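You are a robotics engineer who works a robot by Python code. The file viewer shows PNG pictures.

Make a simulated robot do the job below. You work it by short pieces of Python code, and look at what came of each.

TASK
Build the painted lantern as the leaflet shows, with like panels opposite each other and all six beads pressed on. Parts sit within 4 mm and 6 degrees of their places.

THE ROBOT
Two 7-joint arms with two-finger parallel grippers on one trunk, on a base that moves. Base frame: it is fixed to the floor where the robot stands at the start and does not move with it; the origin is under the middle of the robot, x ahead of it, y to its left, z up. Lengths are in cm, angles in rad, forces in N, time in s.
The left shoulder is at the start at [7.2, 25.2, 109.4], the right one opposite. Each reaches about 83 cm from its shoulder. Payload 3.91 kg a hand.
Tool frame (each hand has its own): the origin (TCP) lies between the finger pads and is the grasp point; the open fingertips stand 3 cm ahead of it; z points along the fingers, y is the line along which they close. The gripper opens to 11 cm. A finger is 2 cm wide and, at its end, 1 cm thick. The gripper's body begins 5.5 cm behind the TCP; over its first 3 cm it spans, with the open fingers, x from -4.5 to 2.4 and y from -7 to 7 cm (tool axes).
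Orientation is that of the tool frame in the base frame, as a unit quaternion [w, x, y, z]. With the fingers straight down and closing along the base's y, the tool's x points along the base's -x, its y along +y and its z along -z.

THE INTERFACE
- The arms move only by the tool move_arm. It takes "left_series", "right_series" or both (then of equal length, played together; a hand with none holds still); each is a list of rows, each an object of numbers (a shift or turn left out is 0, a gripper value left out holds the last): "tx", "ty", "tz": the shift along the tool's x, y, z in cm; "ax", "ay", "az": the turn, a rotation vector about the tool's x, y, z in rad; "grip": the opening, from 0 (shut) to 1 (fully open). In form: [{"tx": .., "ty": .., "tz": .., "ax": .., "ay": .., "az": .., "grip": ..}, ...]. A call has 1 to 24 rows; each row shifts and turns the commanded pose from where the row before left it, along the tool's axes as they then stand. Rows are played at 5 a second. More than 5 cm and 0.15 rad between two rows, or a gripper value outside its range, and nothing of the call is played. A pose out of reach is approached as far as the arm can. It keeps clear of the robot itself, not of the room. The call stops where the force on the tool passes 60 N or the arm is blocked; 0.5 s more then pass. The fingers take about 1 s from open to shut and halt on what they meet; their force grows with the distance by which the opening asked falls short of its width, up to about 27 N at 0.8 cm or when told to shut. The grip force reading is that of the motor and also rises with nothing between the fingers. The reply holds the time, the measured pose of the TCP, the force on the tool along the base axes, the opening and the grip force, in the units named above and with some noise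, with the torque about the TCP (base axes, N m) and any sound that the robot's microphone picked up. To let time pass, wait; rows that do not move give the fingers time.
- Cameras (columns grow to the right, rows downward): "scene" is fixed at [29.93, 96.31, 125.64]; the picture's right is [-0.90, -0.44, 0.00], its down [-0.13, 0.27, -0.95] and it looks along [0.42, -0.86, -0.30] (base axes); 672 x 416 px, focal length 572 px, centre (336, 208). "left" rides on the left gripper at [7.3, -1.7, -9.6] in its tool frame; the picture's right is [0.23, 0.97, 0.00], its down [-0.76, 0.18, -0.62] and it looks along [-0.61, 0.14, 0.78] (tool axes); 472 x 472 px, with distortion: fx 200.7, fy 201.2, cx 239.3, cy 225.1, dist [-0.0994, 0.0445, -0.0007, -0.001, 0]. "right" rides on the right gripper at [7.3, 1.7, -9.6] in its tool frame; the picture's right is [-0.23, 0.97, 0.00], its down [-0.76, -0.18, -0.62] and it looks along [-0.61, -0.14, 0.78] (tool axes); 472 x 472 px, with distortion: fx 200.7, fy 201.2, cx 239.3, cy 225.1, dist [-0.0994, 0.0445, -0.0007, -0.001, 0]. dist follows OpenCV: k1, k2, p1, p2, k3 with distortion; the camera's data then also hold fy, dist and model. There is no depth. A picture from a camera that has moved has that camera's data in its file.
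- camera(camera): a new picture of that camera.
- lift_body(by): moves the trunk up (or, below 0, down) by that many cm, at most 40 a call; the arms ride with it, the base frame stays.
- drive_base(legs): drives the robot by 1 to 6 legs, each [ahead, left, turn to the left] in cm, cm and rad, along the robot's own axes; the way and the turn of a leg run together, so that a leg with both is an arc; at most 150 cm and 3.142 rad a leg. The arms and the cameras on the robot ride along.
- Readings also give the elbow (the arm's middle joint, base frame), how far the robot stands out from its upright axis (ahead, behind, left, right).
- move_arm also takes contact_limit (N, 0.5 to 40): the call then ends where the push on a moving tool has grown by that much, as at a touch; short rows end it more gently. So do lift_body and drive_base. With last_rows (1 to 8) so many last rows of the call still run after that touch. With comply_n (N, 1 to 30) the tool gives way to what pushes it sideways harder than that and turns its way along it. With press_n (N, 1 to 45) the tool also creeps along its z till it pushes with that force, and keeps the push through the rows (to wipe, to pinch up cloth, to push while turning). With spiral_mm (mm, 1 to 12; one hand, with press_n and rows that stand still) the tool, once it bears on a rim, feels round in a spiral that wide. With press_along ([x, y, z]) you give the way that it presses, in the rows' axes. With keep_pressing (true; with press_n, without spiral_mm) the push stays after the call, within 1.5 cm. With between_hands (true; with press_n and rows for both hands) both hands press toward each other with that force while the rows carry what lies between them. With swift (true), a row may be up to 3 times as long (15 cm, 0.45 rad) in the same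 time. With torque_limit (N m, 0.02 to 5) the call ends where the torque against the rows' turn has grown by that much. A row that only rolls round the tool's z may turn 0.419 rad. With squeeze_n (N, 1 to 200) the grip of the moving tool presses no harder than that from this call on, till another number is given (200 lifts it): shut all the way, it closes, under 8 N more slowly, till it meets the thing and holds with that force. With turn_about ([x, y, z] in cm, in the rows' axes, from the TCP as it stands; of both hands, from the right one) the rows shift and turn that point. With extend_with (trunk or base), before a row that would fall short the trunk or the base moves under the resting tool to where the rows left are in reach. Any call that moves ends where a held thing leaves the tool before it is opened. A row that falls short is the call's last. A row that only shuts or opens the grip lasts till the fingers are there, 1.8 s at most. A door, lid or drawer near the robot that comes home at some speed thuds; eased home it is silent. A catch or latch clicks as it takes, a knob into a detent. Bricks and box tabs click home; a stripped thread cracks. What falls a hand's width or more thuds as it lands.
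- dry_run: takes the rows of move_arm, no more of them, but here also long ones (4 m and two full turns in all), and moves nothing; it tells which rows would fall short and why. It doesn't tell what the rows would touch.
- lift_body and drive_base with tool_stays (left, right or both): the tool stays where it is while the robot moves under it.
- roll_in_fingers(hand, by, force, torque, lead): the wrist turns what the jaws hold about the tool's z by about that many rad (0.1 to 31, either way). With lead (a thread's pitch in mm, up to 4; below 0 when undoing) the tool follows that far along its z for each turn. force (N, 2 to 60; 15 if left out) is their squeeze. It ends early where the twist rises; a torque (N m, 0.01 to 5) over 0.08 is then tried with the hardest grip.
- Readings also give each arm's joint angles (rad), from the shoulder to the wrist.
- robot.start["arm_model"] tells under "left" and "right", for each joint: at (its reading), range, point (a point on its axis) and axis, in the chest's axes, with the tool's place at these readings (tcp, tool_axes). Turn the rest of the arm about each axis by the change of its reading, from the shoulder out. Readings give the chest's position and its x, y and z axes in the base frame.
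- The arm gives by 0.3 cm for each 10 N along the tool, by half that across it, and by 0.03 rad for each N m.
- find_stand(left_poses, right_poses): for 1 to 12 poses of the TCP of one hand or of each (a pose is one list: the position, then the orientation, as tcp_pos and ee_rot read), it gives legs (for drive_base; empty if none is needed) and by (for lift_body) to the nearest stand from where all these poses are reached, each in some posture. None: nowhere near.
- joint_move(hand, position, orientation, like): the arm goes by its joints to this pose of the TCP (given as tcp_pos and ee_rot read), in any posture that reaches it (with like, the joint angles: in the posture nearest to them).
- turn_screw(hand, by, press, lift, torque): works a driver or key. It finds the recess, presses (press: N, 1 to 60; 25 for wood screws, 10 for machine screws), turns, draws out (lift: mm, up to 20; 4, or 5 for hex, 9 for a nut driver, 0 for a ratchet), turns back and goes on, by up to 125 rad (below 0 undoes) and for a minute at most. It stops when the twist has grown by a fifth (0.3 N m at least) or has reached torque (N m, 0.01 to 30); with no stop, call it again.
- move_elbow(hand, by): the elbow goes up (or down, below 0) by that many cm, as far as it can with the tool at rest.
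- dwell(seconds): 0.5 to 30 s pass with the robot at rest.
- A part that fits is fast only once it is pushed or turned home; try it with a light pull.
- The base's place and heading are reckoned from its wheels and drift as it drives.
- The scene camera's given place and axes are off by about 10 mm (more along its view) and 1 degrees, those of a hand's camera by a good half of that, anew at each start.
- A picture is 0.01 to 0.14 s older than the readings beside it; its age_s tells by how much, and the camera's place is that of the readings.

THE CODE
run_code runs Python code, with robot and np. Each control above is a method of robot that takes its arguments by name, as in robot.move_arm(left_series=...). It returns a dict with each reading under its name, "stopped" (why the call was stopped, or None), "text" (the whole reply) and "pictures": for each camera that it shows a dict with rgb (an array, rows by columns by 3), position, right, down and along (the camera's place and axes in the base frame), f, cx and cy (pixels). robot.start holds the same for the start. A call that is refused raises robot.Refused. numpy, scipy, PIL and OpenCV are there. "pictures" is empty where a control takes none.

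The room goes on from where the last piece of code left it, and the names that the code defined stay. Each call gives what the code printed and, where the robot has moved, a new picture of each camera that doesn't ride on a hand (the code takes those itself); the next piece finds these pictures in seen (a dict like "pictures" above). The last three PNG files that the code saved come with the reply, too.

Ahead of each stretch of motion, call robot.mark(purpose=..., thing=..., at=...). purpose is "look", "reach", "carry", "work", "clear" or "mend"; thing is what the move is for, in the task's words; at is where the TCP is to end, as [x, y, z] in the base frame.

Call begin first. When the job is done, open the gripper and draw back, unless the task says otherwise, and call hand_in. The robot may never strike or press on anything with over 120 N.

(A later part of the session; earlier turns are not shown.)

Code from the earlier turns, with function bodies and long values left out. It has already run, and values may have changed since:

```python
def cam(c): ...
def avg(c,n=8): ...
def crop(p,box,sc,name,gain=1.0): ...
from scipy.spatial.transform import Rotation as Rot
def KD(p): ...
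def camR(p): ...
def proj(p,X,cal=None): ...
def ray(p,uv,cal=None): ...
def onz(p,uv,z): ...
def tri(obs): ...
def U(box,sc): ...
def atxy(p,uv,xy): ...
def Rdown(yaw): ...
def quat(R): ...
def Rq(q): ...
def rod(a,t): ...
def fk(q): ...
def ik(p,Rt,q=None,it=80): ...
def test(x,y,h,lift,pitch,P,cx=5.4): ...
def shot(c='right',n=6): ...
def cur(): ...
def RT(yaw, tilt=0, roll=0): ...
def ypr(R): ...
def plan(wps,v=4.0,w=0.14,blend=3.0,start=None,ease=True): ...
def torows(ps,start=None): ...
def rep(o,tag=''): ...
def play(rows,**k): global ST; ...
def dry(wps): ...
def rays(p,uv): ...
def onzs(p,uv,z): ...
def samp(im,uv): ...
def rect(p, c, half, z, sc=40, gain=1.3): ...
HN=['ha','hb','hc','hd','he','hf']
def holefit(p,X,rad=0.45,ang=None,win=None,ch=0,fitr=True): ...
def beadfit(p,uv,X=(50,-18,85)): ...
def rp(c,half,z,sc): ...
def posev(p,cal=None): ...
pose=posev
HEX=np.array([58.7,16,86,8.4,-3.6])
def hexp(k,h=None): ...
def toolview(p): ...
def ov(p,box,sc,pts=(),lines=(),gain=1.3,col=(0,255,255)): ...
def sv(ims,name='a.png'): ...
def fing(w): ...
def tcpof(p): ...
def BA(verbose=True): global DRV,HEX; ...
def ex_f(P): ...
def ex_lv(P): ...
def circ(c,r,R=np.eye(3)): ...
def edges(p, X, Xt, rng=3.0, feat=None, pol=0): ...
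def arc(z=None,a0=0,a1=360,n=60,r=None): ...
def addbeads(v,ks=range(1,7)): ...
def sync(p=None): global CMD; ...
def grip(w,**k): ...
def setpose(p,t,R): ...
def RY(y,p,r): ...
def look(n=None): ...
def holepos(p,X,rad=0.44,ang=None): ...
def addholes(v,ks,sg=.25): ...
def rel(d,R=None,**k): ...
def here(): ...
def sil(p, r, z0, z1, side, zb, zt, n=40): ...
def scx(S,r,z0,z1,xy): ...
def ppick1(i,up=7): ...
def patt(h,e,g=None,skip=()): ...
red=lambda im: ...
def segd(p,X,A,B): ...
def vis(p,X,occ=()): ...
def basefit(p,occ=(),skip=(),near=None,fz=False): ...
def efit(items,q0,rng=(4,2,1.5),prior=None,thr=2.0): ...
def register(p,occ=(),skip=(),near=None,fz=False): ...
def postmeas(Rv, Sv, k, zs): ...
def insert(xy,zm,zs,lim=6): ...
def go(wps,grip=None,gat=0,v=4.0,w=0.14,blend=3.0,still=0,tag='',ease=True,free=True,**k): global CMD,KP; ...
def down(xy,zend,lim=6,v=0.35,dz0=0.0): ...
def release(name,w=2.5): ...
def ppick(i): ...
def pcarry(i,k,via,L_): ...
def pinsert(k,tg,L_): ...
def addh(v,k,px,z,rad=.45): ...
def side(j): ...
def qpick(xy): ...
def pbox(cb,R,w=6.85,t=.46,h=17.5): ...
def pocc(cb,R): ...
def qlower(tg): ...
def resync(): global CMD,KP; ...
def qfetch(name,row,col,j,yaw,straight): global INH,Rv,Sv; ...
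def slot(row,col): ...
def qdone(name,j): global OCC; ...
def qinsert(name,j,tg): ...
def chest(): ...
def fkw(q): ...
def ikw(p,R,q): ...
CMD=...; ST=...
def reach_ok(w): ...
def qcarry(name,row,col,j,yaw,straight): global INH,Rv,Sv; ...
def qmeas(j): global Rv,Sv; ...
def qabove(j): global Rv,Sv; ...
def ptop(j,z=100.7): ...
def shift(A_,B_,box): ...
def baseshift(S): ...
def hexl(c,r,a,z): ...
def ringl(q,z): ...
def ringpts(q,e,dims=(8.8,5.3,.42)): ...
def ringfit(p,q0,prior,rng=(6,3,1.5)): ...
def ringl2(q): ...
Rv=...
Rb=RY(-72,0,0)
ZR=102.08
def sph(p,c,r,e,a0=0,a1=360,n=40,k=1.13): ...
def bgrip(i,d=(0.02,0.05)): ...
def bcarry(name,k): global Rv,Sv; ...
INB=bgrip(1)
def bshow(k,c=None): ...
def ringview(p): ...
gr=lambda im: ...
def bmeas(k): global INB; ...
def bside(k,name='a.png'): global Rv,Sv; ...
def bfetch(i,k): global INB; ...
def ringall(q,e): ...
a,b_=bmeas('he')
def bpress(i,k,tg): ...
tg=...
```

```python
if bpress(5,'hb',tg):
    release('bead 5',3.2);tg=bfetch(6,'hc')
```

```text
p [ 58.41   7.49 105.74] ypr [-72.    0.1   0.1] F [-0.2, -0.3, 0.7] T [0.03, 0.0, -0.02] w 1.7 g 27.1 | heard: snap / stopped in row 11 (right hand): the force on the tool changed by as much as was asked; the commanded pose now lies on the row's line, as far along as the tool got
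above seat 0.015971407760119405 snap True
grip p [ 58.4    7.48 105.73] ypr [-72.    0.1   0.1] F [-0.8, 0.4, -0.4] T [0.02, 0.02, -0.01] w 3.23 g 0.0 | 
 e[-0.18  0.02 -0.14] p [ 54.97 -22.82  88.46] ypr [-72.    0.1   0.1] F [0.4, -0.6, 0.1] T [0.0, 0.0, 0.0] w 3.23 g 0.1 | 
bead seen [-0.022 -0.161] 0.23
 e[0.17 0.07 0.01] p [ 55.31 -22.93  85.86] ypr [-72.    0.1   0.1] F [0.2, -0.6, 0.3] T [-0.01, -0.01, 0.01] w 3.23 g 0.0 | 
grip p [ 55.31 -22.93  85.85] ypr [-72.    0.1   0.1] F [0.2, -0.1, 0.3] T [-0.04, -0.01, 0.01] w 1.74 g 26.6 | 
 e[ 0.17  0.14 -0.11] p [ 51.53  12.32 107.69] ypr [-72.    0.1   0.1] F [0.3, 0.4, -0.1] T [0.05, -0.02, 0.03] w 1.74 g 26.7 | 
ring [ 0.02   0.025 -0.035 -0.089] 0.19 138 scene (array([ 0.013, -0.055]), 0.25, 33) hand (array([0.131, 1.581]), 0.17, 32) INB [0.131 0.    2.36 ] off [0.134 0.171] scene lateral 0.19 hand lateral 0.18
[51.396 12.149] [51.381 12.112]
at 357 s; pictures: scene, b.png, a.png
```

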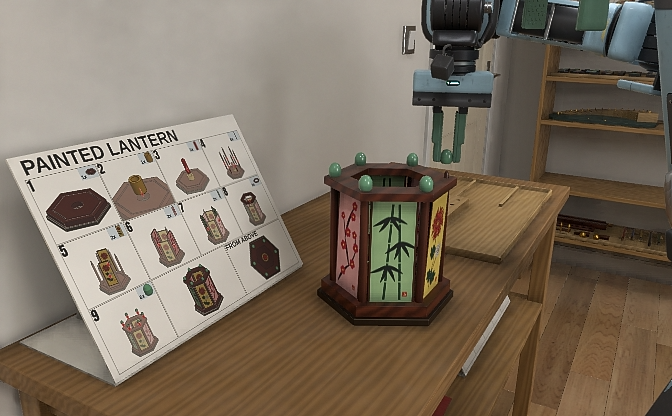

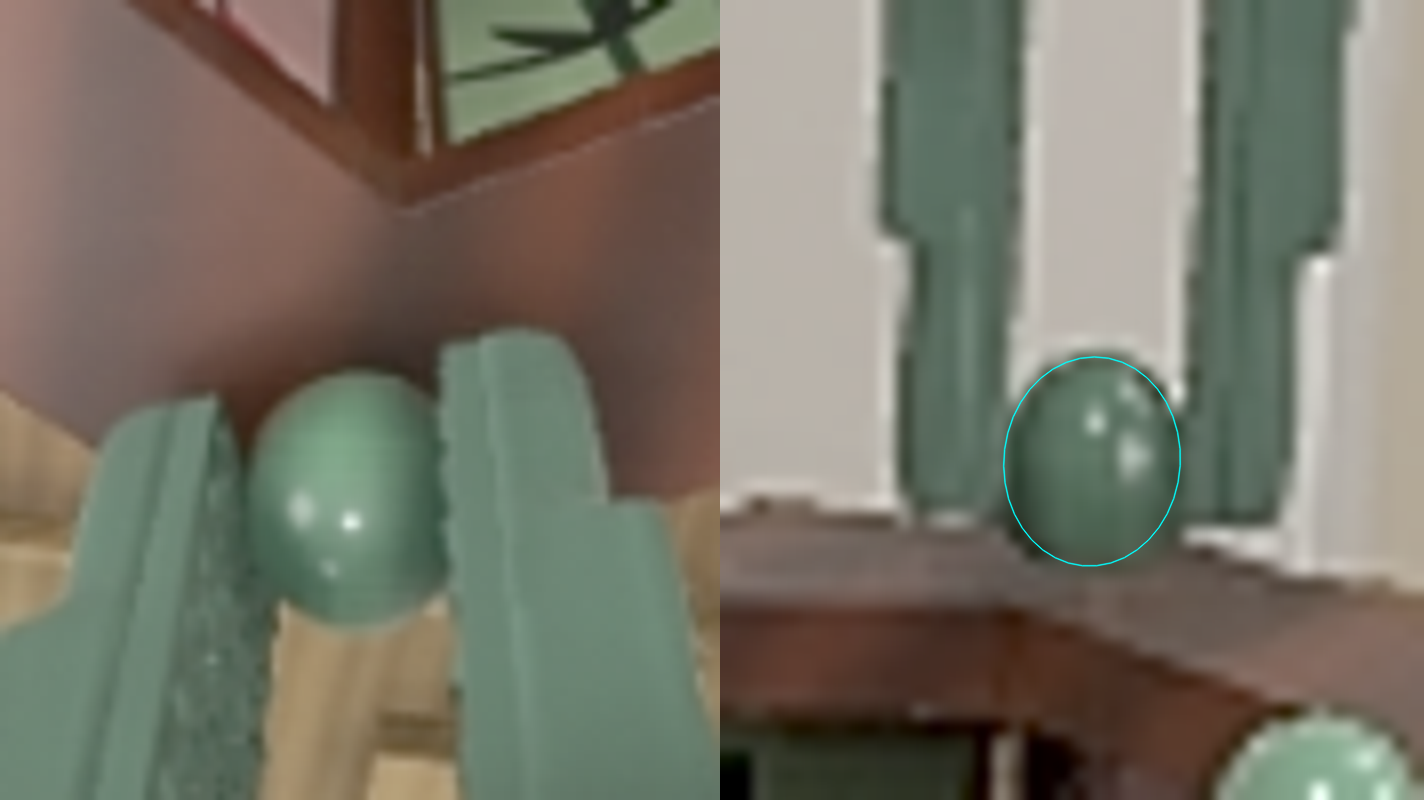

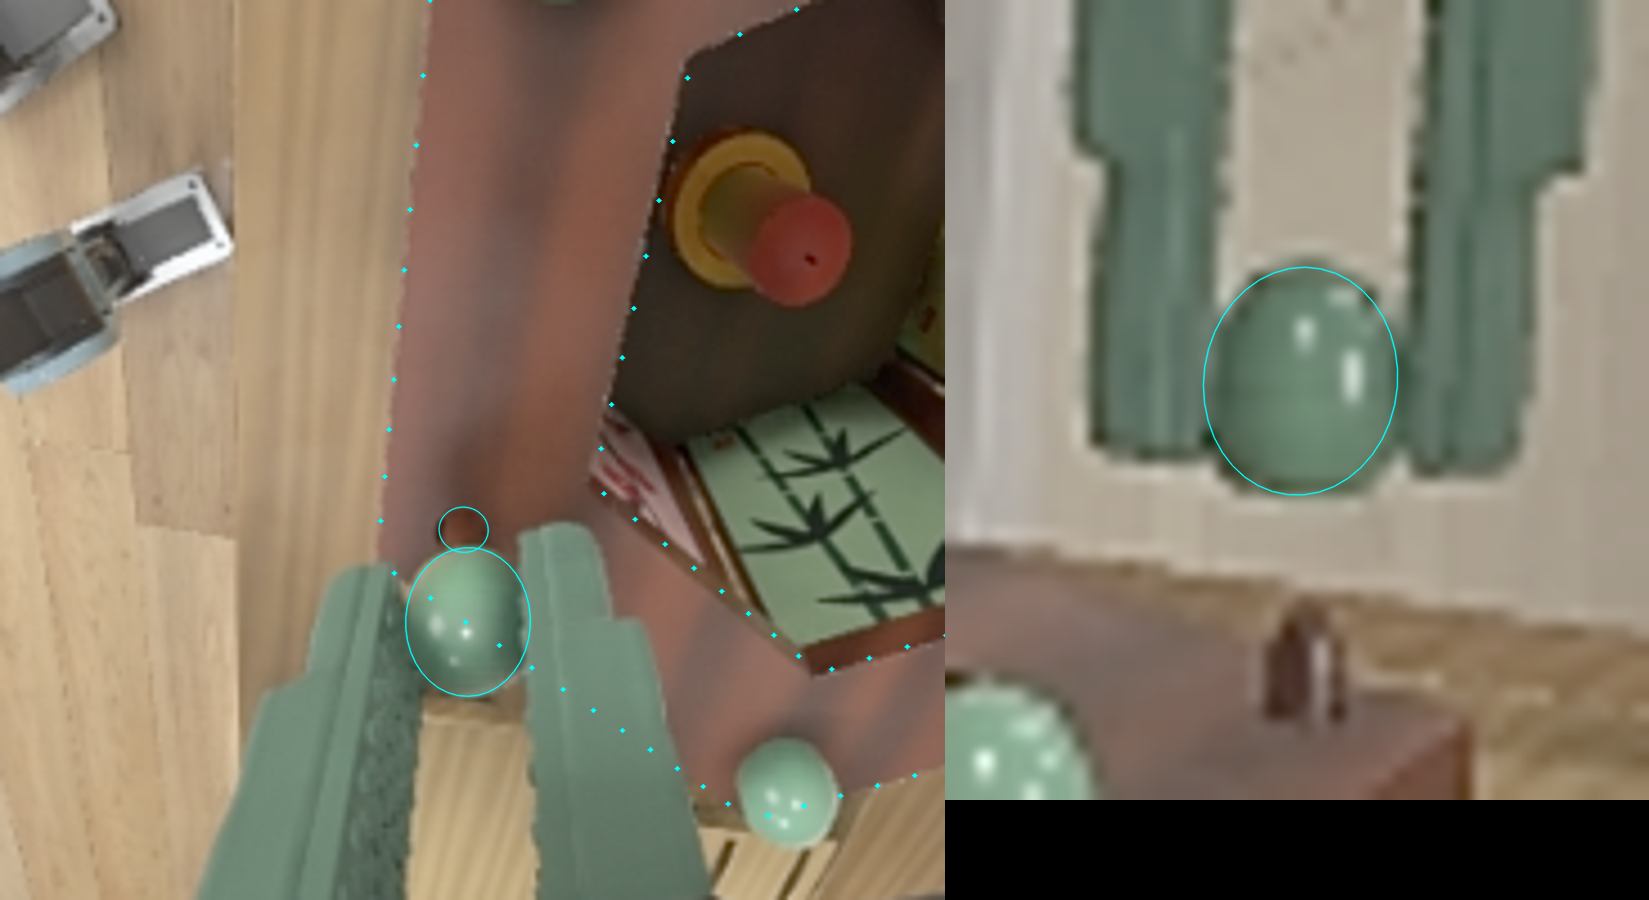

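```python
if bpress(6,'hc',tg):
    release('bead 6',3.2);p=CMD[0]
    robot.mark(purpose='clear',thing='lantern',at=[53,4,121])
    w=[([p[0],p[1],111],Rb),([53,4,121],Rb)];assert reach_ok(w)
    go(w,grip=11,gat=3)
    Rf=look();Sf=shot('scene',12)
    for k in HN:
        c=np.r_[hexp(k)[:2],ZR+1.08];it=[(Sf,lambda q,e:sph(Sf,q,.9,e,k=1.24),gr,0)]
        uv=proj(Rf,c)[0]
        if 15<uv[0]<455 and uv[1]>15: it.append((Rf,lambda q,e:sph(Rf,q,.9,e,k=1.4),gr,0))
        q=efit(it,c,(3,1.5),prior=[.5,.5,.5]);print(k,len(it),(q[0]-c).round(2),q[1])
    print(baseshift(Sf))
    sv(ov(Sf,(305,135,470,335),6,lines=[sph(Sf,np.r_[hexp(k)[:2],ZR+1.08],.9,0,k=1.24) for k in HN]+ringl2(np.array([*HEX[:2],ZR,0,0,HEX[4]]))[:1]),'a.png')
    sv(ov(Rf,(130,0,472,250),4,gain=1.5),'c.png')
```

```text
p [ 51.36  12.05 105.51] ypr [-72.    0.1   0.1] F [-0.2, -0.5, 1.0] T [0.08, 0.04, 0.02] w 1.74 g 26.7 | heard: snap / stopped in row 11 (right hand): the force on the tool changed by as much as was asked; the commanded pose now lies on the row's line, as far along as the tool got
above seat 0.020038148534297306 snap True
grip p [ 51.35  12.04 105.51] ypr [-72.    0.1  -0.1] F [-0.5, -0.2, -0.5] T [-0.04, 0.01, -0.04] w 3.26 g 0.0 | 
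 e[0.04 0.07 0.18] p [ 53.04   4.07 121.18] ypr [-72.    0.1   0.2] F [0.4, 0.1, 0.4] T [0.02, -0.03, 0.0] w 10.92 g 0.0 | 
ha 2 [ 0.01 -0.1  -0.1 ] 0.31
hb 2 [-0.04 -0.08 -0.08] 0.19
hc 2 [-0.06 -0.12 -0.07] 0.26
hd 1 [-1.21  4.17  1.11] 0.13
he 1 [-1.52  3.73  1.06] 0.15
hf 1 [ 0.    0.1  -0.03] 0.14
[array([ 0.005, -0.028], dtype=float32), array([0.025, 0.004], dtype=float32), array([-0.107,  0.024], dtype=float32), array([-0.042, -0.078], dtype=float32)]
at 362 s; pictures: scene, b.png, a.png, c.png
```

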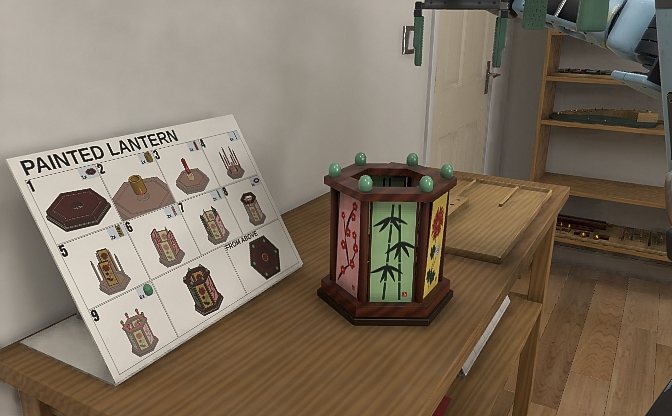

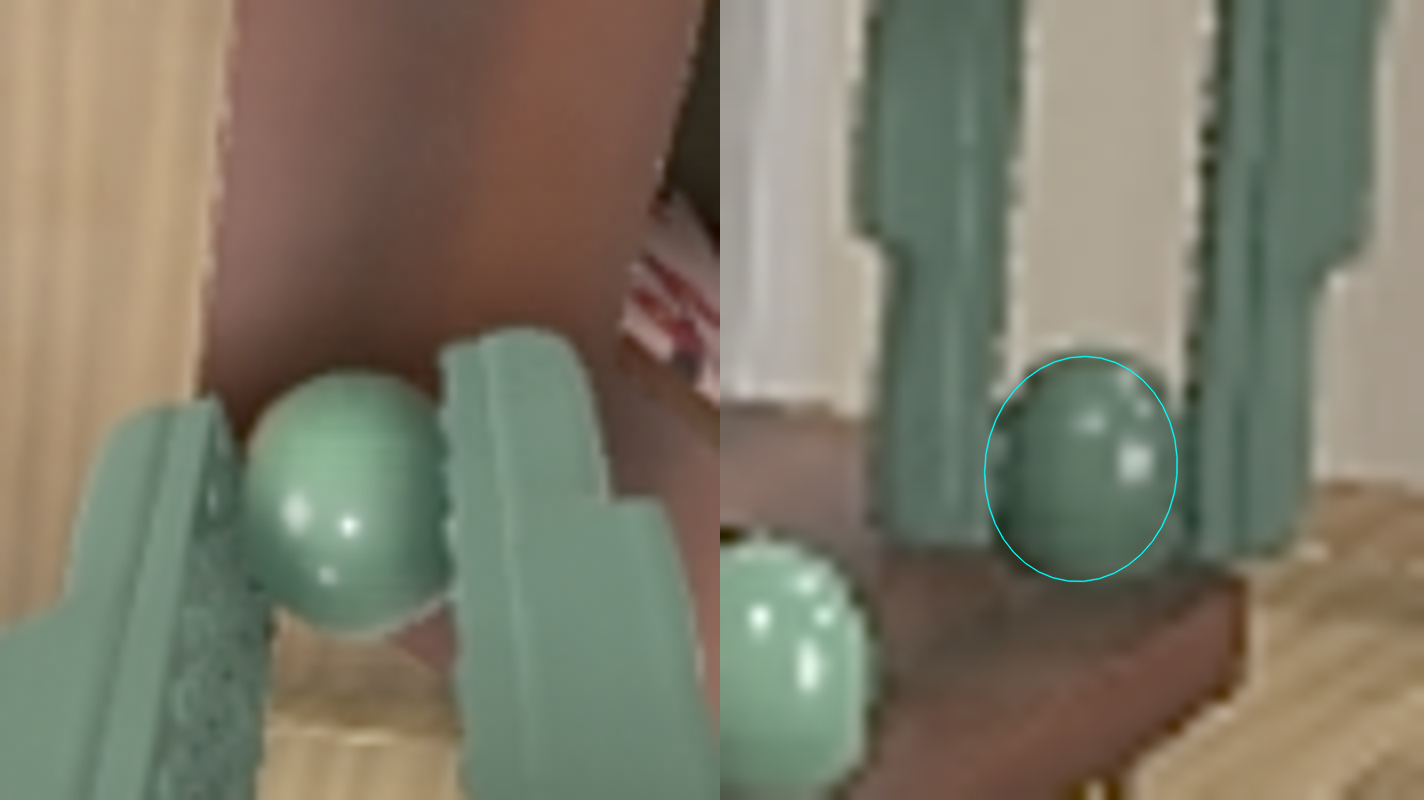

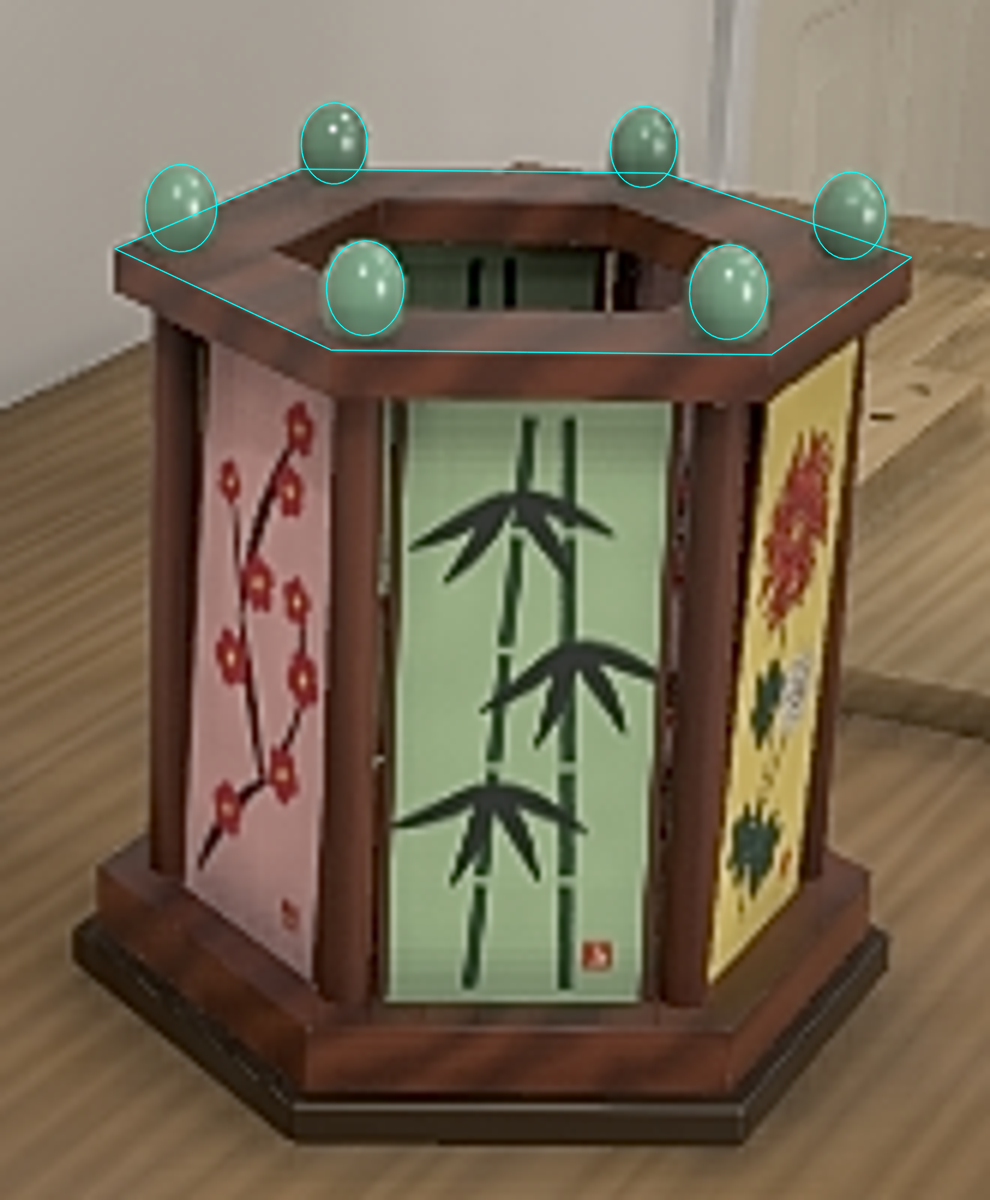

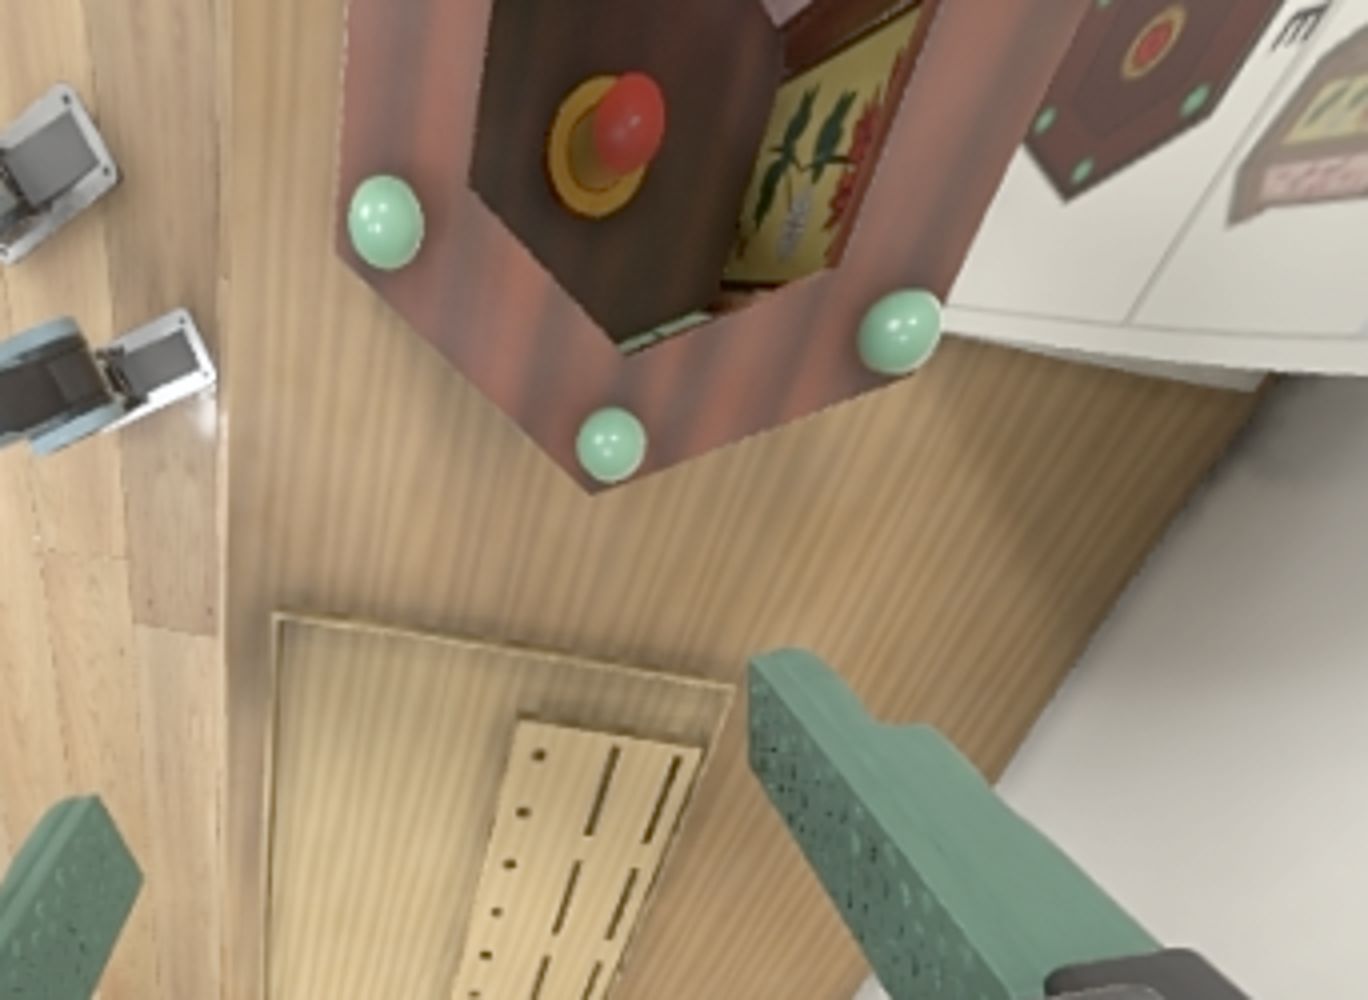

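Request:
hand_in()

```text
Handed in.
```

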